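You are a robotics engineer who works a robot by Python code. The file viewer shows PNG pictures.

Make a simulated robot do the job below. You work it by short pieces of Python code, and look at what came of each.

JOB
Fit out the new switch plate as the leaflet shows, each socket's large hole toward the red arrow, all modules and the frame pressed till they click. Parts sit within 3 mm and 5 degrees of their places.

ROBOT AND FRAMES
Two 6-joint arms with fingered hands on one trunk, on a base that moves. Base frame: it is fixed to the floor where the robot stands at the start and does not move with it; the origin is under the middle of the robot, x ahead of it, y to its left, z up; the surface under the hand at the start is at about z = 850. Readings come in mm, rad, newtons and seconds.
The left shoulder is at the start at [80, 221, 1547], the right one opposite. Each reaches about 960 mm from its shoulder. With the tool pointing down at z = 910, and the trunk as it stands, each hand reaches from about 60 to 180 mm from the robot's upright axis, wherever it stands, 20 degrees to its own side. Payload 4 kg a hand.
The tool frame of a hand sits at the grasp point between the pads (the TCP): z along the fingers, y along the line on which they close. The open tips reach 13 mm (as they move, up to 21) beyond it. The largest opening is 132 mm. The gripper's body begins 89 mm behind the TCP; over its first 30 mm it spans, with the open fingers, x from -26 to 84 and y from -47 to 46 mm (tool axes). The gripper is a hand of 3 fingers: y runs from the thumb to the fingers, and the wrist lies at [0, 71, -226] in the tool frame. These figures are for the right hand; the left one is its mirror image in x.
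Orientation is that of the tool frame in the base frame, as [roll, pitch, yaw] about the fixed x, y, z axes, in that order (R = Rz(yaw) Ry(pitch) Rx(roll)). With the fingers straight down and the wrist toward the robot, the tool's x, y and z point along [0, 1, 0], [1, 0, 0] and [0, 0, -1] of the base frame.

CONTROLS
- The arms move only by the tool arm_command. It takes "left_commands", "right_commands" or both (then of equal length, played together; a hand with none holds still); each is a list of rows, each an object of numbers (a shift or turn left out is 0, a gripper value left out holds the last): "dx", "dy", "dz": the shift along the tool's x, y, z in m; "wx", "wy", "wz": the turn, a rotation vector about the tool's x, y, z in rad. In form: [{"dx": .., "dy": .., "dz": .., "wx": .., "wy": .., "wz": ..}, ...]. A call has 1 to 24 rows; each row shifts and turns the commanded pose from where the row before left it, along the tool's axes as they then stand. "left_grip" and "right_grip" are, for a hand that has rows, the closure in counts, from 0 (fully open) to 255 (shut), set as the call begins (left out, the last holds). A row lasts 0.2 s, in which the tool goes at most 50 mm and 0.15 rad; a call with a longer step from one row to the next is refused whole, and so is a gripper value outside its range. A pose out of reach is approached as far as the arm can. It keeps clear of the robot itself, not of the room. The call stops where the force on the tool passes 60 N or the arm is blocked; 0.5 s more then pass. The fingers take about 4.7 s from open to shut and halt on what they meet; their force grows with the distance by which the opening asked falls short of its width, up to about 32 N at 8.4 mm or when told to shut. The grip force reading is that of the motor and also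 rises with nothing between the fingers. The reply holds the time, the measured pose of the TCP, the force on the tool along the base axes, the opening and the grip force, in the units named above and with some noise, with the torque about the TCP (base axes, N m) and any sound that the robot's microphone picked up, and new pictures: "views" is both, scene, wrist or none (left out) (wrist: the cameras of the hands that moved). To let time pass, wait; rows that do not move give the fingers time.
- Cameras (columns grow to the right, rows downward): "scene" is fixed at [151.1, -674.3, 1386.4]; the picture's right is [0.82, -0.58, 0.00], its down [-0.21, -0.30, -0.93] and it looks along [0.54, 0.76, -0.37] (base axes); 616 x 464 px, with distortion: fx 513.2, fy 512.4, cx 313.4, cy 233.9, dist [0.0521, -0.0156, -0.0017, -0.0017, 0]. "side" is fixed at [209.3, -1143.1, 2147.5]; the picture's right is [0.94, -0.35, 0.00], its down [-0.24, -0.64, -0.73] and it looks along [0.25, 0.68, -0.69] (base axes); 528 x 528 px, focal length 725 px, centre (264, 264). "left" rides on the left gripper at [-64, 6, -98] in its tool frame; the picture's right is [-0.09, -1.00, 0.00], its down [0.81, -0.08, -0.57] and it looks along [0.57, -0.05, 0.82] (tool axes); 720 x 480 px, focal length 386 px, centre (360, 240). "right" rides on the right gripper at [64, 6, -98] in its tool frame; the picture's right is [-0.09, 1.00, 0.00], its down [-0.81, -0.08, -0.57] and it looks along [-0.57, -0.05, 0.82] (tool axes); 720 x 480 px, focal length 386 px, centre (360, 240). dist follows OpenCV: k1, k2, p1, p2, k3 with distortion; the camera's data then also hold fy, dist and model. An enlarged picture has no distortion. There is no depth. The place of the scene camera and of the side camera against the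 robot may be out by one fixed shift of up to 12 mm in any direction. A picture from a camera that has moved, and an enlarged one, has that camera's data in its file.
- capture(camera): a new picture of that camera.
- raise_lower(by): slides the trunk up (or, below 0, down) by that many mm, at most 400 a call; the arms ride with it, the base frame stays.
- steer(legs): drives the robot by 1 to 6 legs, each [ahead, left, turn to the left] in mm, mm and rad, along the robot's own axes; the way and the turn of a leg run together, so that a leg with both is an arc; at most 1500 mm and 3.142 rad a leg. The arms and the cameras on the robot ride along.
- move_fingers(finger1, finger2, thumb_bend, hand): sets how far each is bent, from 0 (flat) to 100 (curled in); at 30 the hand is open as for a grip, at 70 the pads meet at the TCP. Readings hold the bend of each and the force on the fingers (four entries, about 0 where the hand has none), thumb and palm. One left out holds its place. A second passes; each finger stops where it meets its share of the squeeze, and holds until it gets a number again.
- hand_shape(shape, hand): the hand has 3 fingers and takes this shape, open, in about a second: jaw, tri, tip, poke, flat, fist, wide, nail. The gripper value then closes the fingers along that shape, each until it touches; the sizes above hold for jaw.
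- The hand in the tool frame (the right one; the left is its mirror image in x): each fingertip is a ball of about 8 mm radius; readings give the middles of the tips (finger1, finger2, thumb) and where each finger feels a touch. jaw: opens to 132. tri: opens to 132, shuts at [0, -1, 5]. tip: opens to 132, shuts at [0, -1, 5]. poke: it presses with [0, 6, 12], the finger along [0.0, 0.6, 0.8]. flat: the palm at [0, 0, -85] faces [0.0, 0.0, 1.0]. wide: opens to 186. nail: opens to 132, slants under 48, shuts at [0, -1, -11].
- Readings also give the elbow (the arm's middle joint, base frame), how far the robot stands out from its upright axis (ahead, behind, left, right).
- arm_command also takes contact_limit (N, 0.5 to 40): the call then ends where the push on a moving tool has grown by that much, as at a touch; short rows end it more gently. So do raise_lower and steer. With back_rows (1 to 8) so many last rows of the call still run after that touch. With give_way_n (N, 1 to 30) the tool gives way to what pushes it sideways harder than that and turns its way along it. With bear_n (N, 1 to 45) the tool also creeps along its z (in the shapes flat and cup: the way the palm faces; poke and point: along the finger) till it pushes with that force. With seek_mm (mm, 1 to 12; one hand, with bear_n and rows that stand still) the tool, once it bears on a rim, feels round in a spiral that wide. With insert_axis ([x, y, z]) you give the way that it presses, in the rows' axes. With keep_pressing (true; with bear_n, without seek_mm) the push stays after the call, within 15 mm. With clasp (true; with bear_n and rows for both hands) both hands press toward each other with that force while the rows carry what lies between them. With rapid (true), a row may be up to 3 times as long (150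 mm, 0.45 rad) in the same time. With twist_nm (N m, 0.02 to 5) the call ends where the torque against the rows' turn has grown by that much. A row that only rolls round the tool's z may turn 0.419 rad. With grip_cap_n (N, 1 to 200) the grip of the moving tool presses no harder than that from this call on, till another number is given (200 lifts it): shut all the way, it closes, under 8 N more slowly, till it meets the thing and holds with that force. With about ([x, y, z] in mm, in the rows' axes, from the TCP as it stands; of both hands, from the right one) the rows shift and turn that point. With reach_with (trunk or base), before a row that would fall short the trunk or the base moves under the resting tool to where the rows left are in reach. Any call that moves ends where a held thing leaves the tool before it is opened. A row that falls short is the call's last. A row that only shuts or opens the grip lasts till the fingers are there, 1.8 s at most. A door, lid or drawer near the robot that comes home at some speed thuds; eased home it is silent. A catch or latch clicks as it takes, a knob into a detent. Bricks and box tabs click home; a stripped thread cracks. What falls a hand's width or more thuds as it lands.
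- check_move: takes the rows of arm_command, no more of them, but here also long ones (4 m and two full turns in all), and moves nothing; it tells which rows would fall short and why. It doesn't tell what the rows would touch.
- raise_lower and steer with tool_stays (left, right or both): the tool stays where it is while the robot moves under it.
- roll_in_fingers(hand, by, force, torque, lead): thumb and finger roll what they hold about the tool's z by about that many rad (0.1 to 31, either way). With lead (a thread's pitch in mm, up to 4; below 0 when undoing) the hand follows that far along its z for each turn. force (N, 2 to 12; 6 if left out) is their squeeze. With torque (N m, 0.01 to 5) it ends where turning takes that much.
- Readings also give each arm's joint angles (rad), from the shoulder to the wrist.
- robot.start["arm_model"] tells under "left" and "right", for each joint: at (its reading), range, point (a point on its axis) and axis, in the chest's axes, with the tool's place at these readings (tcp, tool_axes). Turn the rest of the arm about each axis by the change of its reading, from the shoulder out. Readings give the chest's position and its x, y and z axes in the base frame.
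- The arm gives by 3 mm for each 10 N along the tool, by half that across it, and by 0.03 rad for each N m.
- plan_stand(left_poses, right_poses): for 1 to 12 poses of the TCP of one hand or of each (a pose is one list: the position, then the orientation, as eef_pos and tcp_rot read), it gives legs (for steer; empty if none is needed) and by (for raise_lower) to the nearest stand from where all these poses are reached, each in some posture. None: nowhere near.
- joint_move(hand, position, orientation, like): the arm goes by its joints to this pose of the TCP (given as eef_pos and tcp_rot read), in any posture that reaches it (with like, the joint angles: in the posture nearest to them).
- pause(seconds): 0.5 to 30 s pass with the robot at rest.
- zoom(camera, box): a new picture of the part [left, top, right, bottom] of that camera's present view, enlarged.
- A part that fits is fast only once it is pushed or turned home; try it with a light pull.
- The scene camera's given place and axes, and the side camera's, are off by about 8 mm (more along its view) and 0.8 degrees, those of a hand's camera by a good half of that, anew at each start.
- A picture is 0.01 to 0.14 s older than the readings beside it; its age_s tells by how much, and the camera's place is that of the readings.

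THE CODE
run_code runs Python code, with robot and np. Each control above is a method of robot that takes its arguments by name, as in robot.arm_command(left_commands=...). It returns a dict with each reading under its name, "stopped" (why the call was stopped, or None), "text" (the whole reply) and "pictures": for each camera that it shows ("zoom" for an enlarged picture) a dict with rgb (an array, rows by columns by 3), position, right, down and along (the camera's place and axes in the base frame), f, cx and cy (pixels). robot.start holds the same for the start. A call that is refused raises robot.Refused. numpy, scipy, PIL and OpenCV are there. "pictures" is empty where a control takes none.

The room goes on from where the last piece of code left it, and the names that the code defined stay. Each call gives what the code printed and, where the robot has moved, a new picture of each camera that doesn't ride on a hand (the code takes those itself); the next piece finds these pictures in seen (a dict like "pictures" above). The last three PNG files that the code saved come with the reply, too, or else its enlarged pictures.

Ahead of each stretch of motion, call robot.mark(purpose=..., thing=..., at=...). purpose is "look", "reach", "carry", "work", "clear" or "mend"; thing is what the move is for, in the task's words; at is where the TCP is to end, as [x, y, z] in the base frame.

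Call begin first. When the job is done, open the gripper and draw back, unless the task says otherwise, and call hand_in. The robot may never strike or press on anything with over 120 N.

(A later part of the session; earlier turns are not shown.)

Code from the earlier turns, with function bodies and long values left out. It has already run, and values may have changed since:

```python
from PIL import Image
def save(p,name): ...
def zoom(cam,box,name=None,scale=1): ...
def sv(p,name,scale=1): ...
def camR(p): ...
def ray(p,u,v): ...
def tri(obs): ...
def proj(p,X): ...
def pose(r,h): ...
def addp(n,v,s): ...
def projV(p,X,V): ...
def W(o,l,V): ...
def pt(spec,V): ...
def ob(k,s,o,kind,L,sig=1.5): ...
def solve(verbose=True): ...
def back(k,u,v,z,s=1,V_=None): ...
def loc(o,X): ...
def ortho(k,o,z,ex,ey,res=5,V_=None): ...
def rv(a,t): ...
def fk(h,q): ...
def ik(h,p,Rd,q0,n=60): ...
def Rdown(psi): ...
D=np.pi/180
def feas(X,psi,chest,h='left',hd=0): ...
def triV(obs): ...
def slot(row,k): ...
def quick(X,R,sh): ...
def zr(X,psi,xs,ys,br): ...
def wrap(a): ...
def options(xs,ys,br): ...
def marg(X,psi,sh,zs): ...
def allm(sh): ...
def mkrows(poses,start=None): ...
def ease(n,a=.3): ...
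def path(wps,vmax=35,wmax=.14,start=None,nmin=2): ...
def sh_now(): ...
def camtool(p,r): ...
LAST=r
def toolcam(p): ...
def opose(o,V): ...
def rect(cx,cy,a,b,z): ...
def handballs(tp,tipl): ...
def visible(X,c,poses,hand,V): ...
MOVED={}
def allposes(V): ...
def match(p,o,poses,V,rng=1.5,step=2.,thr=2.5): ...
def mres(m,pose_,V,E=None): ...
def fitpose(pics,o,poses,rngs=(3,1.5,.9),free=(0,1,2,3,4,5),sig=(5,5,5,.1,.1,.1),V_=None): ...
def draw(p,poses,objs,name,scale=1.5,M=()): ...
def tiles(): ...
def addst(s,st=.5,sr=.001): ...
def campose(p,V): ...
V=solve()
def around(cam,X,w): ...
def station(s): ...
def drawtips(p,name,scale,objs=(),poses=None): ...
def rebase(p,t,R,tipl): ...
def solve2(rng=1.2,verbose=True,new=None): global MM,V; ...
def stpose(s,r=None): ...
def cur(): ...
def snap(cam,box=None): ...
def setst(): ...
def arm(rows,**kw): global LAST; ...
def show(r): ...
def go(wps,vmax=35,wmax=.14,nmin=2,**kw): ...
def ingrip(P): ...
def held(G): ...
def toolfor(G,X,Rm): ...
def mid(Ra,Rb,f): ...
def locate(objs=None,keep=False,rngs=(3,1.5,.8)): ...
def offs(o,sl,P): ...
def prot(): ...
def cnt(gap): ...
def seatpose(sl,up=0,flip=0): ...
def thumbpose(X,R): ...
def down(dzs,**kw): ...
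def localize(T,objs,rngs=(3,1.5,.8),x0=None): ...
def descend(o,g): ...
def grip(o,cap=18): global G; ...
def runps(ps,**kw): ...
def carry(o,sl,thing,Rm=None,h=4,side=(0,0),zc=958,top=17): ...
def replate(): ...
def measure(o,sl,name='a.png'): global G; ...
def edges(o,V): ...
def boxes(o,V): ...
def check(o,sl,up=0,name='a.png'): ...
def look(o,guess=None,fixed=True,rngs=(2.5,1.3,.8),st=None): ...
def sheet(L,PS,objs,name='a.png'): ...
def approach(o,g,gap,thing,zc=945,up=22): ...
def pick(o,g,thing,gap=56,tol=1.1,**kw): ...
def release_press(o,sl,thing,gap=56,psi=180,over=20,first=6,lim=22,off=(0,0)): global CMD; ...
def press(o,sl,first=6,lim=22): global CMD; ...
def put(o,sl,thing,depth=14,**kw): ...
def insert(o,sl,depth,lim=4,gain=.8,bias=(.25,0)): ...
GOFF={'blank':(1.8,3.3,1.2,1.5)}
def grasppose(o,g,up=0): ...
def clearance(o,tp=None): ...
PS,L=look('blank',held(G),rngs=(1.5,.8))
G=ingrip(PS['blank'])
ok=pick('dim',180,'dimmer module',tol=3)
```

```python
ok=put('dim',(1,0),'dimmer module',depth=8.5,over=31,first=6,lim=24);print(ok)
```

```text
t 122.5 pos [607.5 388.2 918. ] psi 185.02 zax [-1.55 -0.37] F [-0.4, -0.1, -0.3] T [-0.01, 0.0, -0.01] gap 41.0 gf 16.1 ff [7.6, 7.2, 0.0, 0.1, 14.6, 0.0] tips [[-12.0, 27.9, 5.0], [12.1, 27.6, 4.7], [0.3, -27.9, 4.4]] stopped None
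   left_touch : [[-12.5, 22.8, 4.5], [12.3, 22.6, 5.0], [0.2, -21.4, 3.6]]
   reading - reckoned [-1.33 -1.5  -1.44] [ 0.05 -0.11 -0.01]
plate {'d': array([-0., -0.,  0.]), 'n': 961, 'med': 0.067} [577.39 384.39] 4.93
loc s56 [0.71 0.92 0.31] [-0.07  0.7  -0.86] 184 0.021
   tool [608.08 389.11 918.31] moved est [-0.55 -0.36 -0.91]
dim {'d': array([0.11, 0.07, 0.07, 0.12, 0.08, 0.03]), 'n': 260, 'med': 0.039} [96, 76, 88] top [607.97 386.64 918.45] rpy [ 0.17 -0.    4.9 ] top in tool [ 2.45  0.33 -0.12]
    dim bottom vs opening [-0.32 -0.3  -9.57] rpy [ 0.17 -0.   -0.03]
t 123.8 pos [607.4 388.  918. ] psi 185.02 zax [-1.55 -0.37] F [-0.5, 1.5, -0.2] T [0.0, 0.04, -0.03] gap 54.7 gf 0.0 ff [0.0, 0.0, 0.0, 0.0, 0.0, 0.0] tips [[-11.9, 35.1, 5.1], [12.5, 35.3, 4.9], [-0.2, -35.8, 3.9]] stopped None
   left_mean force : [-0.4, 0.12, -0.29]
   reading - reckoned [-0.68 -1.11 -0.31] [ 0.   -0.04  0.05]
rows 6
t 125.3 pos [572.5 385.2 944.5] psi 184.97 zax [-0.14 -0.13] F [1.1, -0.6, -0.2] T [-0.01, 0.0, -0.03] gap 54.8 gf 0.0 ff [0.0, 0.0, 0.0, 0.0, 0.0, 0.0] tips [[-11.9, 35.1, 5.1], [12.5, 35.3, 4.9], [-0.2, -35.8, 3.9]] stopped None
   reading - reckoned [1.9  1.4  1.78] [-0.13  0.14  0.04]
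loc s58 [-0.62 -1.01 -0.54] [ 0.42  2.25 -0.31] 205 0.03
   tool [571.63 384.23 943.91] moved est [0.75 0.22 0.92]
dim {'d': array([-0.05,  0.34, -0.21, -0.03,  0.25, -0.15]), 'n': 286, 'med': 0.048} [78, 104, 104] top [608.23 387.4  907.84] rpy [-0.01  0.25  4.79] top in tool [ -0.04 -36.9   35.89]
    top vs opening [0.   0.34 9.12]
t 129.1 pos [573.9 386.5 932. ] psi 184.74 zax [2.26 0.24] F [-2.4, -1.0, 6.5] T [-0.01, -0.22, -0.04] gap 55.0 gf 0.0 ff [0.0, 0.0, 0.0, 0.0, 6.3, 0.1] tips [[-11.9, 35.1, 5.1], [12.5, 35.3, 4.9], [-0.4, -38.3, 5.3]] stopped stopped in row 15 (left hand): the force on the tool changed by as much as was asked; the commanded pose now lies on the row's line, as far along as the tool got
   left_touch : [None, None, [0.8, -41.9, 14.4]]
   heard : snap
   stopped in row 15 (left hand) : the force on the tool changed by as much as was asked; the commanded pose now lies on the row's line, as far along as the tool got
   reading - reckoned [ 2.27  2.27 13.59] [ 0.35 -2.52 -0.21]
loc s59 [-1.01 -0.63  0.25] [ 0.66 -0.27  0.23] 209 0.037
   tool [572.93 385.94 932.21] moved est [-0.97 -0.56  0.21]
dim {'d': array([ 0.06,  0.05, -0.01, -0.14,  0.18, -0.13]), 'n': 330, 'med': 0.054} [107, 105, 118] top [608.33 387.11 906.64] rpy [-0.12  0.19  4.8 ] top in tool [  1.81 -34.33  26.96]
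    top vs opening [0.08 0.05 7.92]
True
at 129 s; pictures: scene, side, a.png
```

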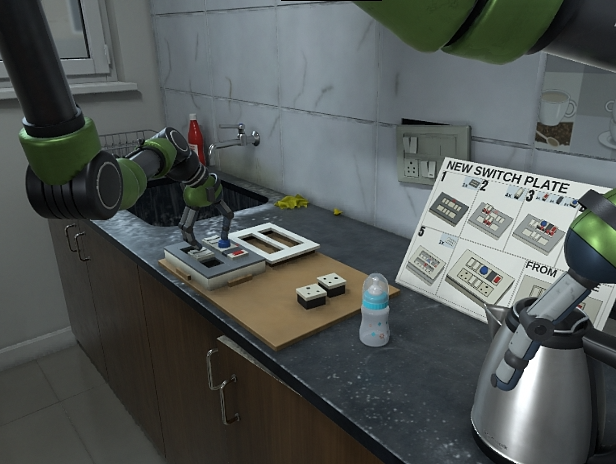

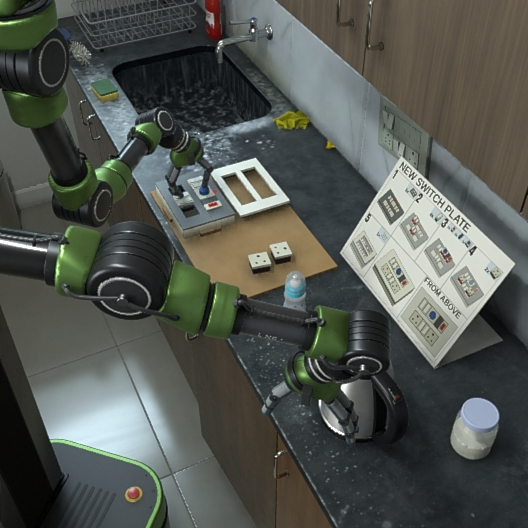

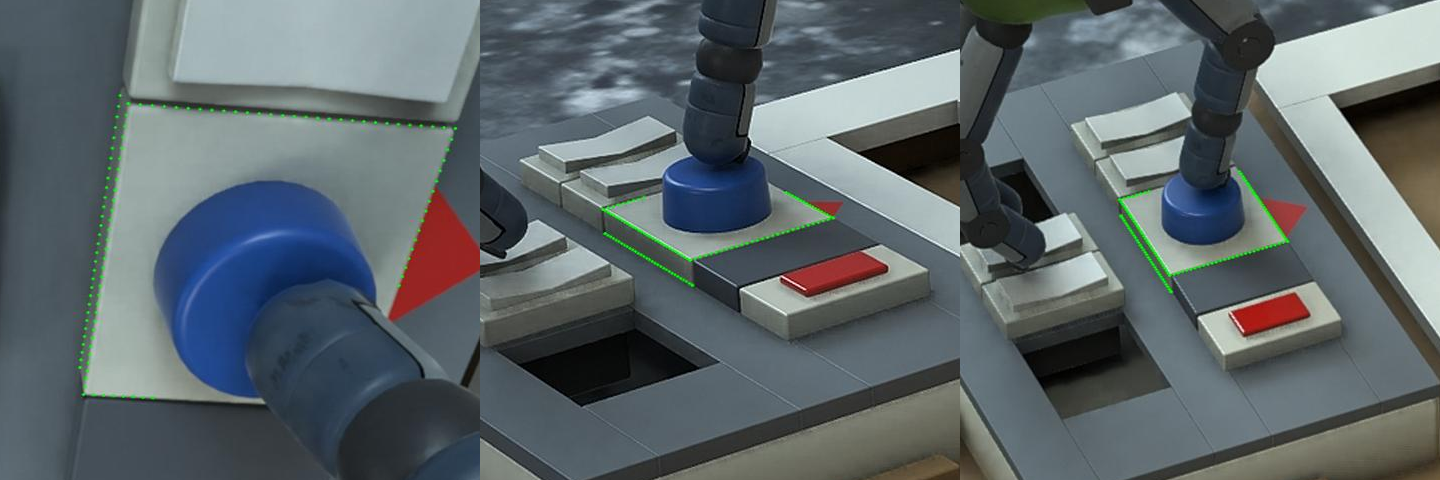

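```python
print(sh_now())
for dz in(0,20,35):
    sh=sh_now()+[0,0,dz];print('raise',dz)
    for sl in((-1,2),(-1,-2)):
        print('  ',sl,[np.round(quick(np.r_[slot(*sl)[:2],z],Rdown(V['plate_a']+90*D),sh),2)[[0,2,3]] for z in(922,950)],'press',np.round(quick(slot(*sl)+[-3,38,8],Rdown(V['plate_a']+90*D),sh),2)[[0,2,3]])
    for o,g in(('soB',90),('soA',90),('frame',180)): print('  ',o,[np.round(quick([V[o+'_x'],V[o+'_y'],z],Rdown(V[o+'_a']+g*D),sh),2)[[0,2,3]] for z in(886,950)])
p=around('side',[693,104,890],88)
Image.fromarray(np.hstack([ortho(p,o,V['hm'],32,32,7) for o in('soA','soB')])).save('a.png')
```

```text
[ 218.02   62.78 1538.9 ]
raise 0
   (-1, 2) [array([668.24,   1.88,   0.74]), array([652.24,   1.96,   0.78])] press [701.15   1.76   0.63]
   (-1, -2) [array([612.8 ,   1.92,   0.92]), array([595.32,   1.99,   0.96])] press [642.71   1.87   0.82]
   soB [array([677.07,   1.51,   1.15]), array([638.61,   1.68,   1.29])]
   soA [array([569.04,   0.74,   2.85]), array([522.7 ,   0.92,   2.89])]
   frame [array([704.14,   0.61,   2.19]), array([667.24,   0.84,   2.39])]
raise 20
   (-1, 2) [array([680.15,   1.82,   0.7 ]), array([663.59,   1.91,   0.75])] press [712.93   1.66   0.58]
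   (-1, -2) [array([625.77,   1.86,   0.88]), array([607.73,   1.94,   0.93])] press [655.54   1.81   0.79]
   soB [array([689.87,   1.44,   1.1 ]), array([650.2 ,   1.63,   1.25])]
   soA [array([584.21,   0.68,   2.83]), array([536.79,   0.87,   2.88])]
   frame [array([716.45,   0.51,   2.03]), array([678.34,   0.77,   2.34])]
raise 35
   (-1, 2) [array([689.32,   1.76,   0.68]), array([672.37,   1.86,   0.72])] press [722.01   9.     9.  ]
   (-1, -2) [array([635.73,   1.82,   0.86]), array([617.3 ,   1.9 ,   0.91])] press [665.4    1.77   0.76]
   soB [array([699.69,   1.39,   1.06]), array([659.15,   1.59,   1.22])]
   soA [array([595.77,   0.63,   2.82]), array([547.6 ,   0.82,   2.87])]
   frame [array([725.91,   9.  ,   9.  ]), array([686.93,   0.72,   2.3 ])]
at 129 s; pictures: a.png
```

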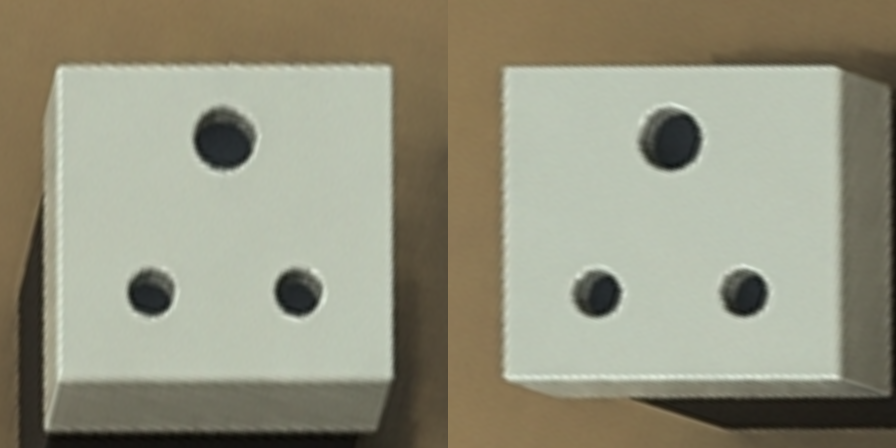

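```python
def grasppose(o,g,up=0):
    ox,oy,oz,tl,*ty=GOFF.get(o,(0,.3,.7,0));R=Rdown(V[o+'_a']+g*D)@rv([1,0,0],-tl*D)@rv([0,1,0],-(ty[0] if ty else 0)*D)
    return W(o,(0,0,V['hm']+up),V)-R@[ox,oy,oz],R
GOFF['soB']=(0,.3,1.6,1.4,2.);print(grasppose('soB',90)[1][:,2])
def clearance(o,tp=None,y=35):
    t,R=tp or cur();out=[];P=allposes(V)[o]
    for i,q in enumerate(np.array([[-12,y,5],[12,y,5],[0,-y-1.5,4]])):
        s=-1 if i==2 else 1;X=((q+np.linspace(0,20,41)[:,None]*[0,s*.48,-.877])@R.T+t-P[0])@P[1]
        out.append(min(np.linalg.norm(X-np.clip(X,lo,hi),axis=1).min() for lo,hi in boxes(o,V))-(9 if i==2 else 8))
    return np.array(out)
ok=pick('soB',90,'socket module',gap=59,tol=3,zc=950)
if ok:
    r=carry('soB',(-1,-2),'socket module',zc=947,top=14,side=(0,-.3));d,e=measure('soB',(-1,-2),'b.png')
    for dep in(3,4,5,6): print(dep,[clearance('swB',toolfor(G,slot(-1,-2)-[0,0,dep],prot()),y) for y in(30,36)])
```

```text
[ 0.04  0.02 -1.  ]
rows 15
t 132.5 pos [726.8 109.4 919.9] psi 86.53 zax [2.32 1.33] F [-0.2, 0.7, -0.1] T [-0.02, -0.04, -0.01] gap 58.4 gf 0.1 ff [0.1, 0.0, 0.0, 0.0, 0.1, 0.0] tips [[-12.0, 37.4, 4.6], [11.9, 36.6, 4.5], [-0.4, -38.8, 3.8]] stopped None
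   reading - reckoned [ 1.46 -2.05  3.99] [ 0.05 -0.24 -0.18]
loc s60 [-0.47  1.2  -0.22] [2.43 2.91 1.05] 164 0.059
   tool [726.03 110.78 919.86] moved est [-0.77  1.38 -0.04]
   module top in tool [ 1.66  0.19 27.51]
rows 4
t 133.8 pos [725.9 112.9 893.8] psi 86.53 zax [2.32 1.33] F [0.1, -0.2, -0.2] T [-0.03, 0.0, 0.02] gap 58.4 gf 0.0 ff [0.0, 0.0, 0.1, 0.0, 0.0, 0.0] tips [[-12.0, 37.4, 4.6], [11.9, 36.6, 4.5], [-0.4, -38.8, 3.8]] stopped None
   reading - reckoned [ 0.56  1.45 -0.11] [ 0.05 -0.24 -0.18]
loc s61 [ 0.08  0.27 -0.19] [0.39 0.59 2.16] 157 0.067
   tool [725.92 113.08 893.65] moved est [ 0.5   1.42 -0.25]
   module top in tool [ 0.48 -1.36  1.27]
t 135.1 pos [725.8 112.5 893.6] psi 86.53 zax [2.32 1.33] F [-0.2, 0.4, -0.2] T [0.0, -0.01, -0.02] gap 44.3 gf 15.9 ff [7.6, 7.1, 0.0, 0.1, 14.6, 0.1] tips [[-12.4, 29.7, 4.7], [11.8, 30.1, 5.1], [-0.7, -30.1, 2.9]] stopped None
   left_mean force : [-0.05, -0.14, -0.08]
   left_touch : [[-11.9, 25.1, 4.2], [10.7, 23.3, 4.0], [-0.8, -24.1, 5.3]]
   reading - reckoned [-0.12 -0.58 -0.05] [-0.02 -0.03 -0.12]
soB {'d': array([ 0.09,  1.6 ,  0.43, -1.  ,  0.09, -0.07]), 'n': 389, 'med': 0.061} [107, 128, 154] top [725.51 113.45 892.75] rpy [-1.    0.03 -3.37] top in tool [0.46 0.41 0.89]
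rows 13
t 138.1 pos [551.1 330.6 931.2] psi 95.01 zax [2.3 2.7] F [0.7, -0.4, -0.3] T [0.02, 0.07, -0.03] gap 44.0 gf 16.0 ff [7.9, 7.4, 0.0, 0.0, 15.2, 0.0] tips [[-12.4, 29.7, 4.7], [11.8, 30.1, 5.1], [-0.7, -30.1, 2.9]] stopped None
   left_touch : [[-12.1, 25.0, 4.6], [11.7, 25.3, 5.3], [-0.2, -23.8, 4.4]]
   reading - reckoned [-0.14 -1.3  -1.7 ] [ 0.04 -0.28  0.08]
plate {'d': array([0.02, 0.11, 0.02]), 'n': 813, 'med': 0.075} [577.4  384.51] 4.95
loc s63 [-0.94 -0.72  0.46] [1.16 1.51 1.35] 101 0.055
   tool [550.01 329.92 931.74] moved est [-1.2  -1.79 -0.9 ]
soB {'d': array([ 0.03,  0.29,  0.15, -0.34,  0.35,  0.  ]), 'n': 425, 'med': 0.081} [150, 140, 135] top [549.61 330.65 931.  ] rpy [-0.22  0.18  5.09] top in tool [0.37 0.73 0.76]
    soB bottom vs opening [-1.44 -2.07  2.99] rpy [-0.22  0.18  0.14]
3 [array([ 3.41,  2.21, 49.35]), array([ 3.65,  2.46, 55.13])]
4 [array([ 2.41,  1.21, 49.13]), array([ 2.65,  1.46, 54.93])]
5 [array([ 1.41,  0.21, 48.92]), array([ 1.65,  0.46, 54.75])]
6 [array([ 0.41, -0.79, 48.73]), array([ 0.65, -0.54, 54.58])]
at 138 s; pictures: scene, side, a.png, b.png
```

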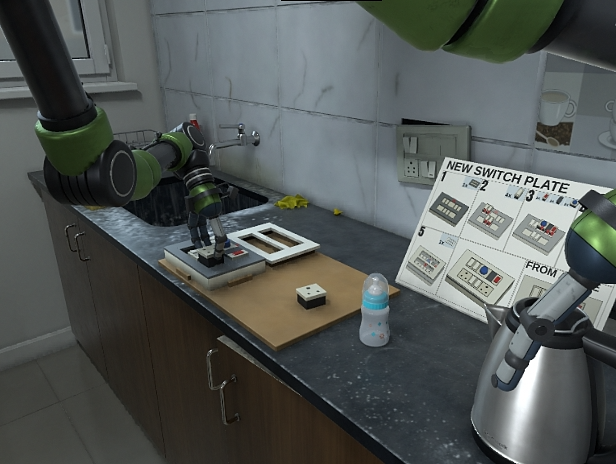

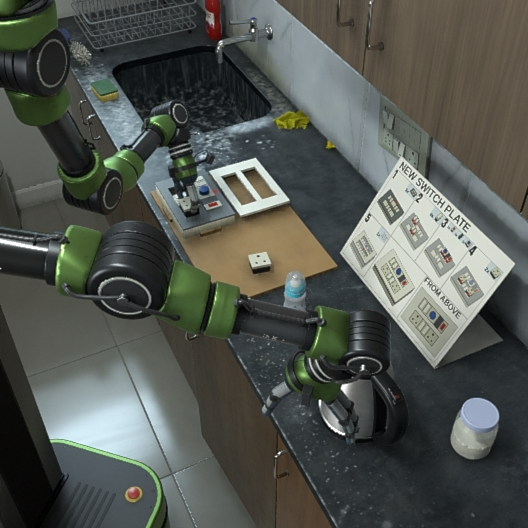

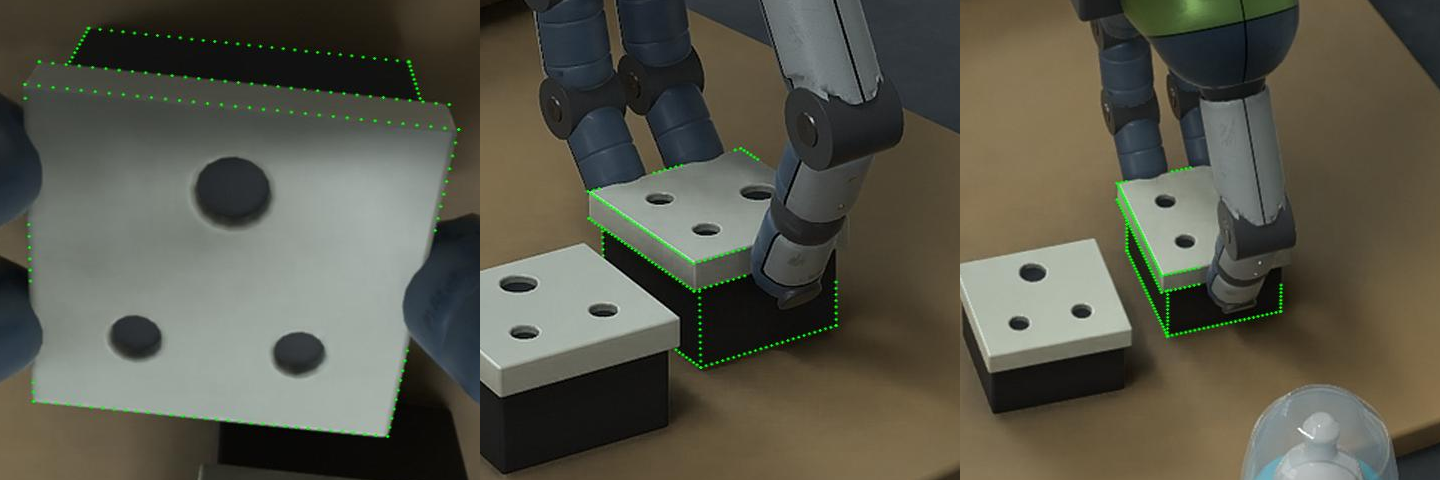

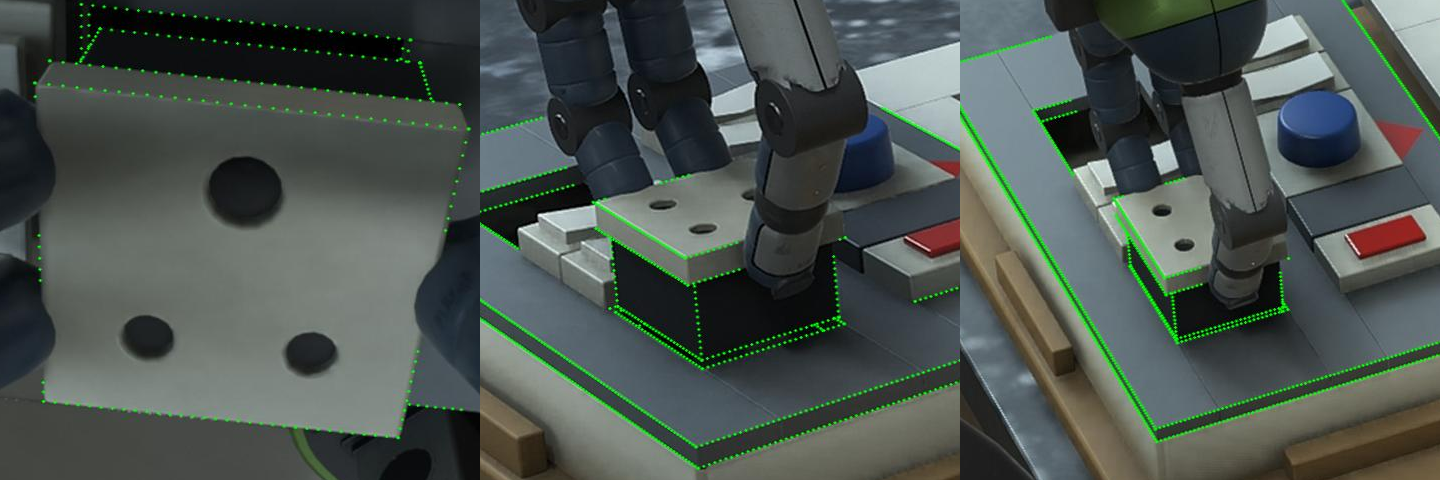

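```python
r=insert('soB',(-1,-2),4.6,gain=.8,bias=(0,0));d,e=measure('soB',(-1,-2))
```

```text
t 139.7 pos [550.6 333.2 924.3] psi 95.02 zax [2.29 2.82] F [0.0, -1.5, 0.2] T [-0.01, 0.02, 0.02] gap 44.4 gf 16.2 ff [8.6, 7.7, 0.0, 0.0, 16.1, 0.1] tips [[-11.7, 30.5, 4.6], [11.8, 30.1, 5.1], [0.7, -29.7, 4.1]] stopped None
   left_touch : [[-11.8, 24.5, 3.9], [12.6, 24.0, 5.0], [0.3, -24.2, 4.7]]
   reading - reckoned [-0.33  1.66  0.15] [-0.19  0.09  0.07]
plate {'d': array([-0.,  0.,  0.]), 'n': 809, 'med': 0.072} [577.4  384.51] 4.95
loc s64 [-0.93 -1.19 -0.17] [ 3.16 -3.97 -0.56] 120 0.083
   tool [550.07 332.36 923.87] moved est [-0.81  0.57 -0.3 ]
soB {'d': array([ 0.24, -0.32,  0.62,  0.81, -1.49, -0.15]), 'n': 330, 'med': 0.071} [124, 103, 103] top [549.8  332.72 923.75] rpy [ 0.66 -1.69  4.83] top in tool [0.24 0.37 0.13]
    soB bottom vs opening [-0.11  0.42 -4.25] rpy [ 0.66 -1.69 -0.12]
at 140 s; pictures: scene, side, a.png
```

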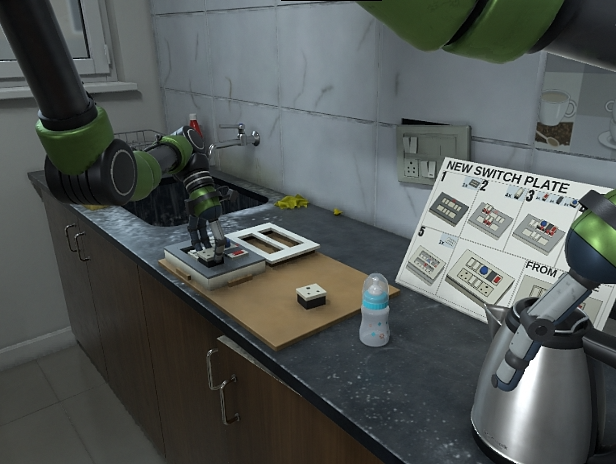

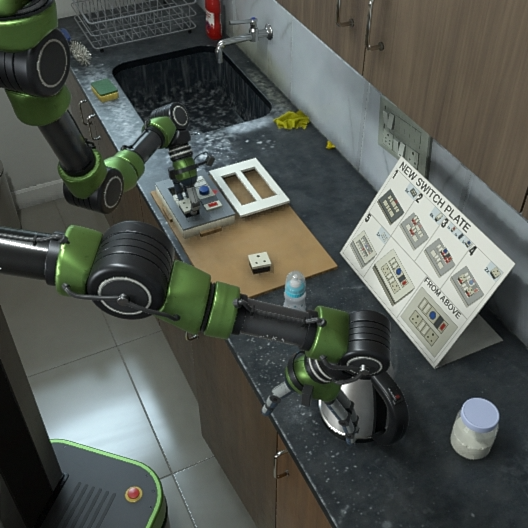

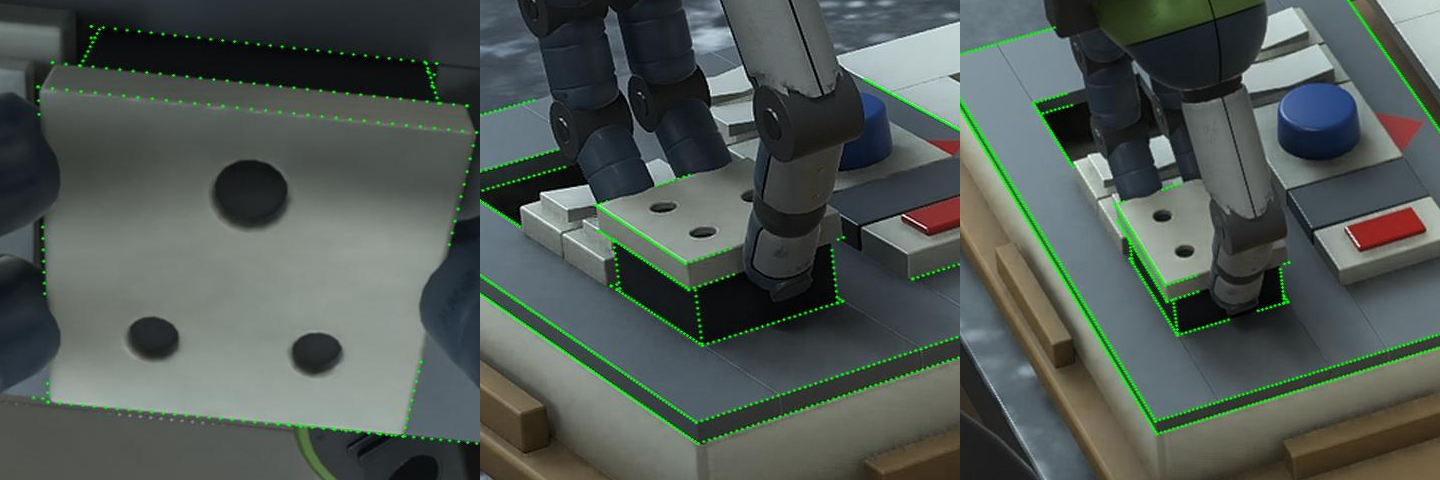

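```python
def release_press(o,sl,thing,gap=56,psi=180,over=20,first=6,lim=22,off=(0,0)):
    r=arm([{}],left_grip=cnt(gap))
    MOVED[o]=seatpose(sl,2);up=check(o,sl,2)
    if not(abs(up[2]-9.2)<.7 and np.abs(up[:2]).max()<1.2): print('NOT RESTING AS EXPECTED');return False
    t,R=cur();Rq=Rdown(V['plate_a']+psi*D);tp_=thumbpose(slot(*sl)+prot()@[off[0],off[1],over]+2*Rq[:,1],Rq)
    robot.mark(purpose='work',thing=thing,at=list(map(float,tp_[0]-[0,0,first+3])))
    r=go(([(np.r_[t[:2],tp_[0][2]+1],R)] if tp_[0][2]-t[2]>2 else [])+[tp_],vmax=14)
    locate(['plate']);print('thumb vs opening',prot().T@(cur()[0]+cur()[1]@[0,LAST['left_fingertips'][2][1]-2,15]-slot(*sl)))
    return press(o,sl,first,lim)
ok=release_press('soB',(-1,-2),'socket module',gap=59,psi=160,over=18,first=7,lim=24);print(ok)
```

```text
t 140.9 pos [550.8 332.9 924.5] psi 95.02 zax [2.29 2.82] F [-0.4, 0.8, -0.2] T [-0.01, -0.01, -0.03] gap 57.6 gf 0.1 ff [0.0, 0.1, 0.0, 0.0, 0.0, 0.0] tips [[-12.3, 37.2, 5.1], [12.6, 36.5, 4.7], [0.2, -37.5, 3.2]] stopped None
   left_mean force : [-0.29, 0.19, -0.28]
   reading - reckoned [0.73 0.54 0.63] [-0.18  0.23  0.03]
soB {'d': array([-0.09,  0.21, -0.12, -0.1 , -0.26,  0.47]), 'n': 357, 'med': 0.08} [141, 119, 97] top [550.68 332.94 907.92] rpy [-0.12 -0.25  5.42] top in tool [ 0.22 -0.31 16.05]
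    top vs opening [-0.09  0.23  9.21]
rows 12
t 143.7 pos [512.7 342.5 928.4] psi 164.69 zax [-0.01 -0.17] F [-0.7, -0.5, -0.2] T [0.03, 0.04, 0.01] gap 57.8 gf 0.0 ff [0.0, 0.0, 0.1, 0.0, 0.0, 0.0] tips [[-12.3, 37.2, 5.1], [12.6, 36.5, 4.7], [0.2, -37.5, 3.2]] stopped None
   reading - reckoned [ 0.06 -0.48 -1.32] [-0.17  0.01 -0.26]
loc s66 [0.88 0.47 0.89] [1.63 0.98 1.46] 84 0.017
   tool [513.57 343.11 929.2 ] moved est [ 0.93  0.21 -0.32]
thumb vs opening [ 0.88 -0.08 15.45]
t 147.2 pos [516.4 344.3 920. ] psi 164.45 zax [ 2.48 -0.39] F [-2.8, -0.6, 5.3] T [-0.1, -0.15, -0.07] gap 55.7 gf 0.1 ff [0.0, 0.1, 0.0, 0.0, 6.2, 0.0] tips [[-12.3, 37.2, 5.1], [12.6, 36.5, 4.7], [0.3, -37.5, 5.1]] stopped stopped in row 15 (left hand): the force on the tool changed by as much as was asked; the commanded pose now lies on the row's line, as far along as the tool got
   left_touch : [None, None, [2.3, -41.5, 14.9]]
   heard : snap
   stopped in row 15 (left hand) : the force on the tool changed by as much as was asked; the commanded pose now lies on the row's line, as far along as the tool got
   reading - reckoned [ 2.83  1.19 17.3 ] [-0.31 -2.55 -0.32]
loc s67 [-0.91  0.18 -0.14] [ 0.49 -0.69  0.58] 87 0.014
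   tool [515.6  344.52 919.82] moved est [-0.8   0.22 -0.18]
soB {'d': array([ 0.17,  0.58, -0.04, -0.22, -0.01,  0.4 ]), 'n': 380, 'med': 0.106} [87, 149, 144] top [550.95 333.31 906.61] rpy [-0.22  0.01  5.35] top in tool [  1.43 -36.45  14.83]
    top vs opening [0.22 0.58 7.89]
True
at 147 s; pictures: scene, side, a.png
```

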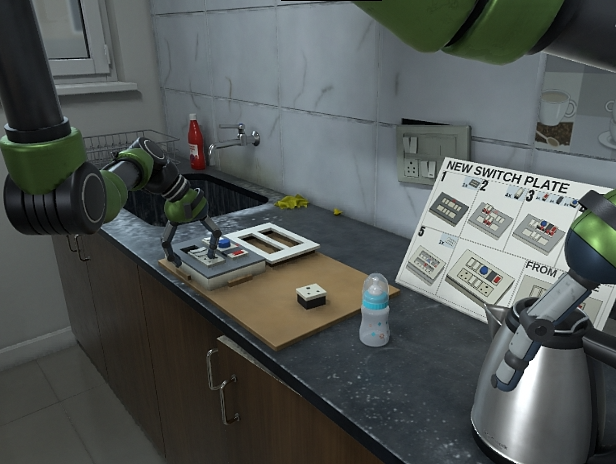

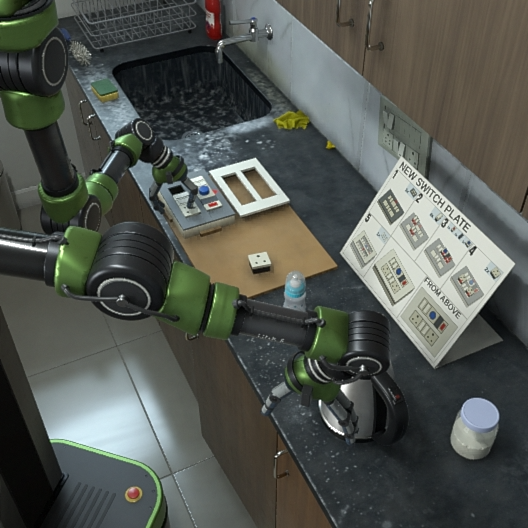

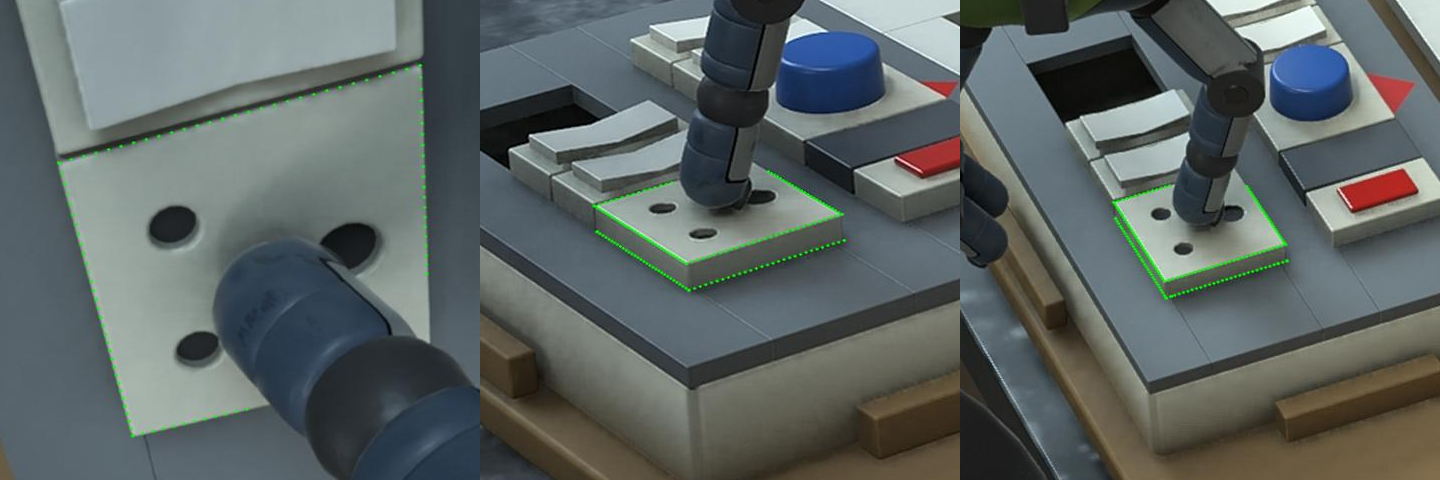

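```python
GOFF['soA']=(0,.3,1.0,0,1.)
ok=pick('soA',90,'socket module',gap=59,tol=3,zc=943)
if ok:
    r=carry('soA',(-1,2),'socket module',zc=957,top=17,side=(0,.5));d,e=measure('soA',(-1,2),'b.png')
    for dep in(3,4,5,6): print(dep,[clearance('swA',toolfor(G,slot(-1,2)-[0,0,dep],prot()),y) for y in(30,36)])
```

```text
rows 11
t 149.9 pos [664.5  95.6 918.4] psi 174.65 zax [0.81 0.96] F [-1.0, -0.4, 0.1] T [0.0, -0.01, 0.01] gap 58.6 gf 0.1 ff [0.1, 0.0, 0.0, 0.0, 0.0, 0.0] tips [[-12.3, 37.2, 5.1], [12.6, 36.5, 4.7], [-0.1, -38.7, 4.3]] stopped None
   reading - reckoned [ 2.17 -0.29  3.08] [-0.04 -0.72 -0.14]
loc s68 [ 0.87  1.33 -0.24] [0.75 6.54 0.95] 108 0.026
   tool [664.78  97.   918.11] moved est [2.12 1.16 2.33]
   module top in tool [ 1.78  2.78 25.74]
rows 4
t 151.2 pos [662.3  95.8 893.4] psi 174.66 zax [0.26 1.18] F [0.0, -0.2, -0.5] T [0.02, 0.0, 0.0] gap 58.6 gf 0.1 ff [0.0, 0.1, 0.0, 0.0, 0.0, 0.0] tips [[-12.3, 37.2, 5.1], [12.6, 36.5, 4.7], [-0.1, -38.7, 4.3]] stopped None
   reading - reckoned [-0.03 -0.09  0.08] [ 0.19 -0.17 -0.13]
loc s69 [ 0.25  0.79 -0.24] [0.35 1.69 1.3 ] 107 0.021
   tool [662.46  96.63 893.13] moved est [ 0.13  0.75 -0.2 ]
   module top in tool [0.74 0.36 0.8 ]
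t 152.4 pos [662.1  95.8 893.1] psi 174.66 zax [0.26 1.18] F [0.0, -0.1, 1.0] T [-0.01, -0.01, 0.02] gap 43.9 gf 16.4 ff [7.2, 7.4, 0.0, 0.0, 14.5, 0.0] tips [[-12.2, 30.5, 4.8], [11.3, 29.9, 5.1], [0.1, -30.2, 3.3]] stopped None
   left_mean force : [-0.02, 0.22, -0.04]
   left_touch : [[-12.2, 24.2, 4.8], [11.5, 23.9, 4.8], [0.0, -23.9, 3.5]]
   reading - reckoned [-0.36 -0.83 -0.03] [-0.02 -0.1  -0.07]
soA {'d': array([-0.27, -0.08,  0.63,  0.06, -1.17,  0.07]), 'n': 472, 'med': 0.056} [155, 165, 152] top [661.68  95.85 892.95] rpy [-1.16 -0.17 84.86] top in tool [0.72 0.66 0.16]
rows 17
t 155.7 pos [546.2 423.6 943.9] psi 96.30 zax [0.9  1.29] F [0.0, 0.7, -1.2] T [-0.02, 0.01, 0.02] gap 44.0 gf 16.2 ff [7.8, 8.2, 0.0, 0.1, 15.9, 0.0] tips [[-12.2, 30.5, 4.8], [11.3, 29.9, 5.1], [0.1, -30.2, 3.3]] stopped None
   left_touch : [[-12.0, 24.2, 5.4], [12.9, 24.1, 5.6], [-0.1, -24.1, 4.0]]
   left hand out of reach, approached as far as the arm can : row 14 (row 14: joint 5 at its end (1 is at the shoulder); short by 8.0 mm and 0.017 rad)
   reading - reckoned [ 3.2  -7.24 11.72] [0.1  0.02 1.5 ]
plate {'d': array([0.02, 0.09, 0.02]), 'n': 797, 'med': 0.078} [577.42 384.6 ] 4.97
loc s71 [-1.07 -0.66 -0.86] [-2.27  0.29  0.74] 72 0.024
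   tool [545.11 422.67 943.08] moved est [-1.09 -0.93 -0.82]
soA {'d': array([ 0.15, -0.43,  0.23,  0.4 ,  0.12, -0.13]), 'n': 462, 'med': 0.081} [147, 155, 160] top [544.48 422.79 943.15] rpy [0.38 0.11 6.36] top in tool [ 0.61  0.2  -0.07]
    soA bottom vs opening [ 1.41 -8.2  15.14] rpy [0.38 0.11 1.39]
3 [array([49.36, 49.3 ,  0.28]), array([55.21, 55.17,  0.22])]
4 [array([49.12, 49.08, -0.72]), array([54.99, 54.96, -0.78])]
5 [array([48.9 , 48.87, -1.72]), array([54.79, 54.77, -1.78])]
6 [array([48.7 , 48.68, -2.72]), array([54.61, 54.6 , -2.78])]
at 156 s; pictures: scene, side, a.png, b.png
```

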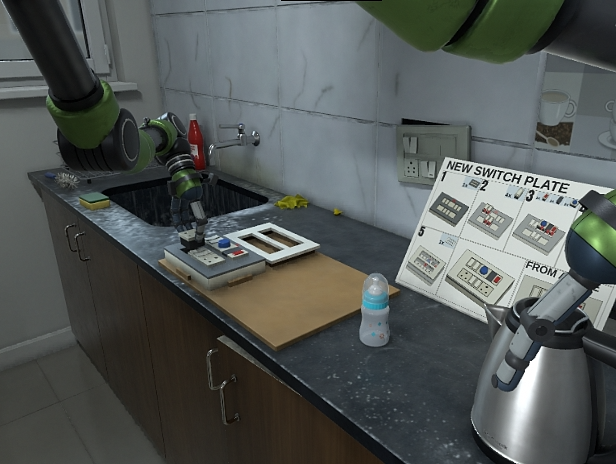

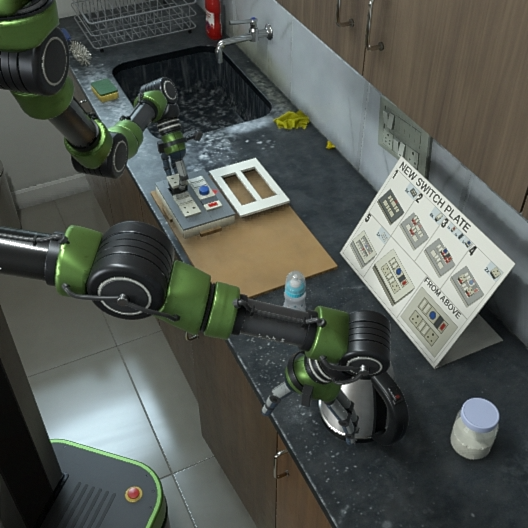

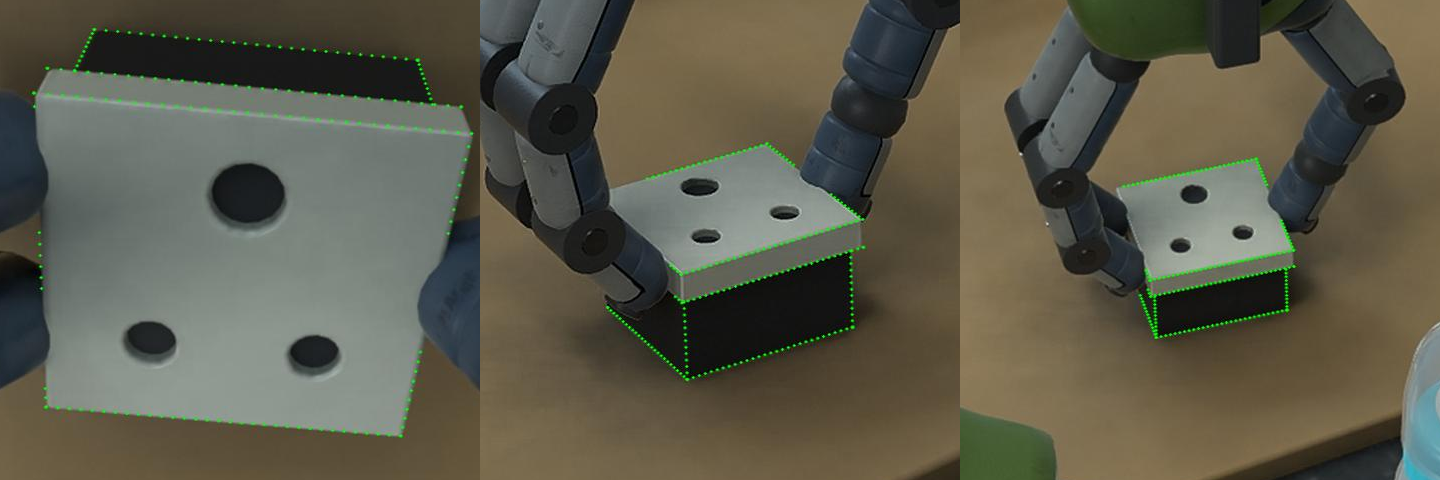

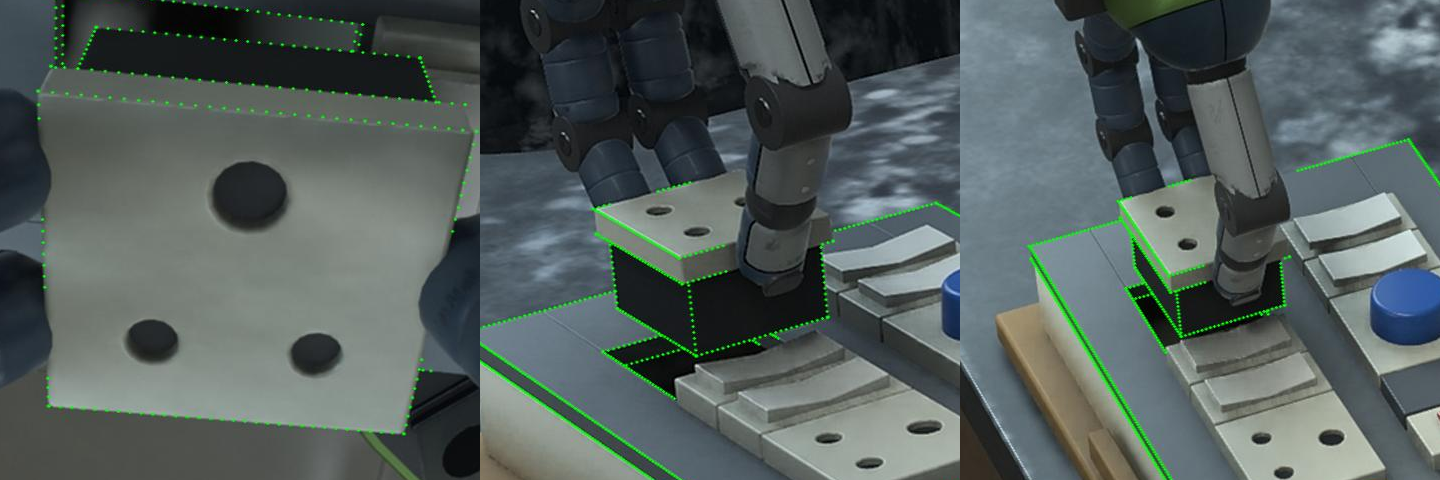

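```python
print(LAST['left_joint angles'],quick(*cur(),sh_now()),LAST['chest position'],LAST['trunk travel left (down, up)'])
print(robot.check_move(left_commands=[{}])['text']);t,R=cur();print(np.array(LAST['left_fingertips'])@R.T+t)
ps=[toolfor(G,slot(-1,2)+prot()@v,prot()) for v in([.7,-4,15],[0,.3,14],[0,.5,11],[0,.5,7],[0,.5,4],[0,0,-4])]
print(robot.check_move(left_commands=mkrows(ps))['text']);print(np.array([quick(t,R,sh_now()) for t,R in ps]))
```

```text
[1.616, 0.426, 0.0, 1.112, 0.501, -2.016, 0.838] (np.float64(645.8621460666167), np.float64(-0.4843435751882515), np.float64(1.9288825206397204), np.float64(0.7972487080157341)) [25.5, -63.9, 1547.0] [-799.0, 41.0]
every row is in reach
left fingertips at the last pose, as now bent (base frame): [[555.0, 454.0, 939.0], [531.0, 452.0, 939.0], [550.0, 393.0, 940.0]]
[[553.94 454.41 939.06]
 [530.66 451.24 938.34]
 [548.4  392.71 939.23]]
every row is in reach
left fingertips at the last pose, as now bent (base frame): [[554.0, 462.0, 920.0], [530.0, 460.0, 919.0], [547.0, 402.0, 921.0]]
[[650.12  -0.47   1.94   0.76]
 [652.99  -0.47   1.93   0.75]
 [654.83  -0.47   1.92   0.75]
 [657.13  -0.47   1.91   0.74]
 [658.86  -0.46   1.9    0.74]
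 [663.23  -0.46   1.88   0.73]]
at 156 s; pictures: scene, side
```

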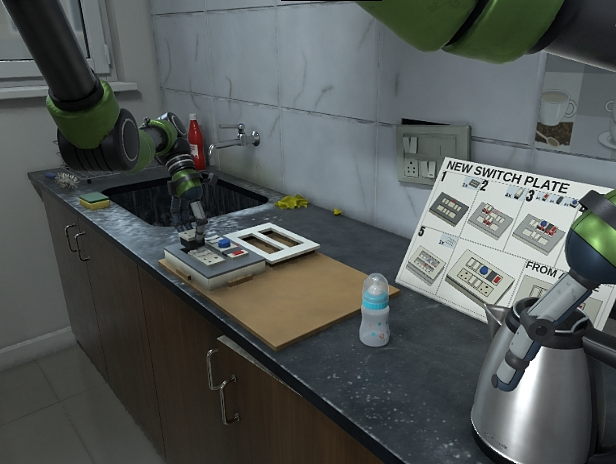

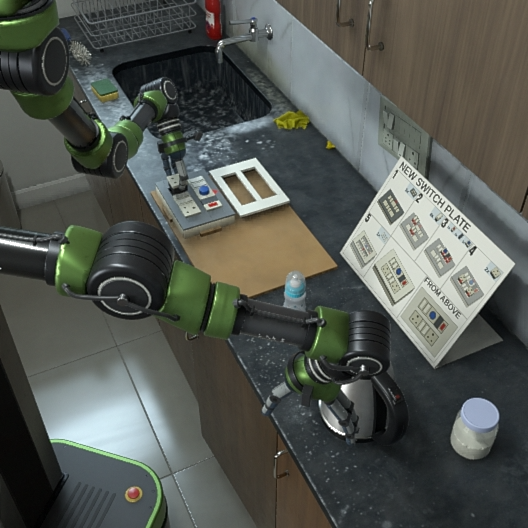

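```python
ps=[toolfor(G,slot(-1,2)+prot()@v,prot()@rv([0,0,1],a*D)) for v,a in(([.8,-4.5,14.5],1.4),([.2,-.5,12.5],1),([0,.6,10.5],.6),([0,.6,7],.2),([0,.4,4],0))]
r=runps(ps);print(LAST['left_joint angles']);d,e=measure('soA',(-1,2))
```

```text
rows 5
t 157.2 pos [543.  430.2 932.8] psi 94.74 zax [1.09 0.7 ] F [-0.4, 0.4, -0.7] T [0.02, -0.03, -0.01] gap 44.0 gf 16.5 ff [7.8, 8.2, 0.1, 0.0, 15.9, 0.1] tips [[-12.2, 30.5, 4.8], [11.3, 29.9, 5.1], [0.1, -30.2, 3.3]] stopped None
   left_touch : [[-11.8, 24.8, 4.4], [12.2, 23.5, 4.9], [0.0, -23.9, 4.6]]
   reading - reckoned [ 0.13 -1.08  0.85] [-0.06 -0.04 -0.21]
[1.628, 0.461, 0.0, 1.026, 0.48, -1.993, 0.771]
plate {'d': array([-0.  ,  0.01,  0.  ]), 'n': 778, 'med': 0.08} [577.42 384.6 ] 4.97
loc s72 [0.49 1.31 0.06] [-0.53 -0.05  0.3 ] 61 0.017
   tool [543.5  431.44 932.86] moved est [0.6  0.32 0.78]
soA {'d': array([ 0.01,  0.05,  0.15, -0.1 , -0.17, -0.  ]), 'n': 428, 'med': 0.069} [153, 134, 141] top [542.87 431.64 933.07] rpy [-0.21 -0.19  4.77] top in tool [ 0.61  0.26 -0.22]
    soA bottom vs opening [0.74 0.45 5.05] rpy [-0.21 -0.19 -0.2 ]
at 157 s; pictures: scene, side, a.png
```

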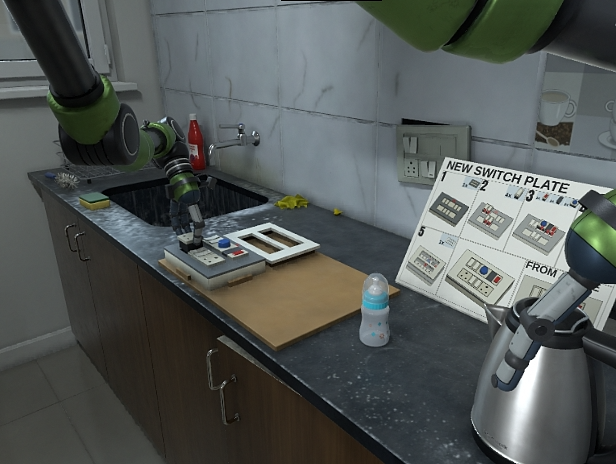

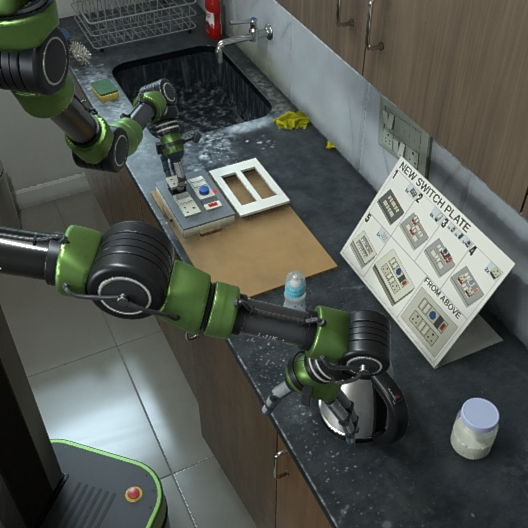

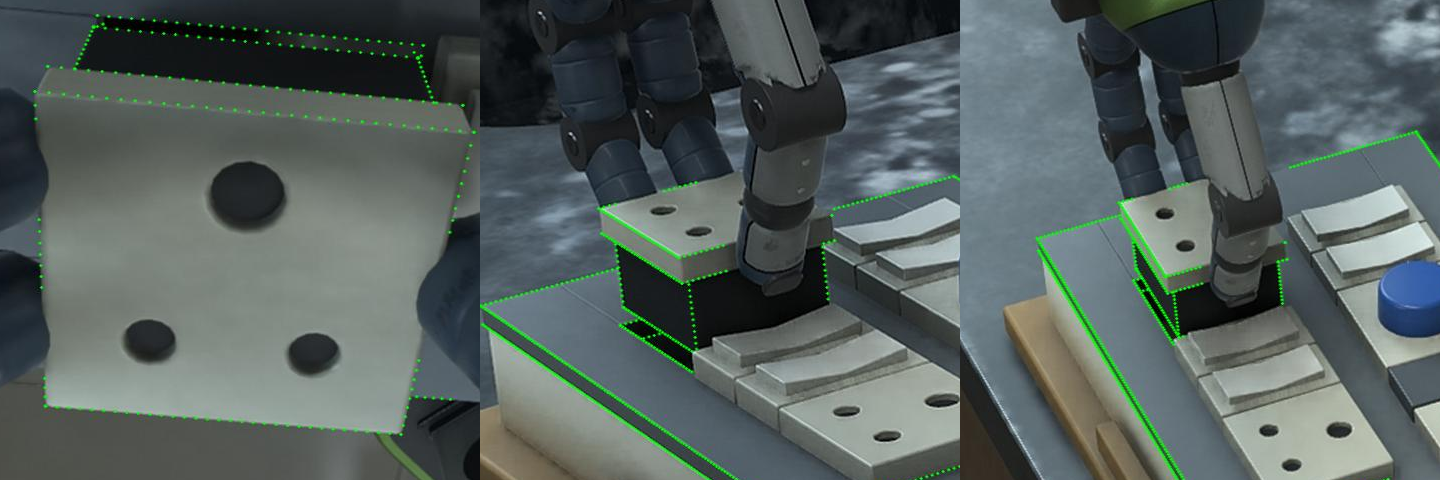

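```python
r=insert('soA',(-1,2),3.1,gain=.8,bias=(0,0));d,e=measure('soA',(-1,2))
```

```text
t 158.7 pos [543.  431.5 924.6] psi 95.26 zax [1.09 0.65] F [-1.2, -1.2, 0.1] T [-0.01, -0.01, 0.0] gap 44.0 gf 16.0 ff [7.8, 8.0, 0.1, 0.0, 16.6, 0.0] tips [[-12.2, 30.5, 4.8], [11.3, 29.9, 5.1], [0.1, -30.2, 3.3]] stopped None
   left_touch : [[-12.2, 24.4, 4.7], [11.8, 23.9, 5.0], [0.3, -24.6, 4.2]]
   reading - reckoned [-0.04  0.56 -0.1 ] [-0.22 -0.21  0.3 ]
plate {'d': array([-0.01,  0.01,  0.  ]), 'n': 772, 'med': 0.08} [577.41 384.61] 4.97
loc s73 [-0.66 -0.96  0.32] [ 2.11 -2.05 -1.7 ] 58 0.023
   tool [542.53 430.86 924.77] moved est [-0.51 -0.16  0.08]
soA {'d': array([-0.05, -0.07, -0.09, -0.05, -0.15, -0.02]), 'n': 356, 'med': 0.058} [151, 102, 103] top [541.83 430.99 924.89] rpy [-0.19 -0.46  5.16] top in tool [ 0.68  0.2  -0.13]
    soA bottom vs opening [-0.2  -0.11 -3.12] rpy [-0.19 -0.46  0.18]
at 159 s; pictures: scene, side, a.png
```

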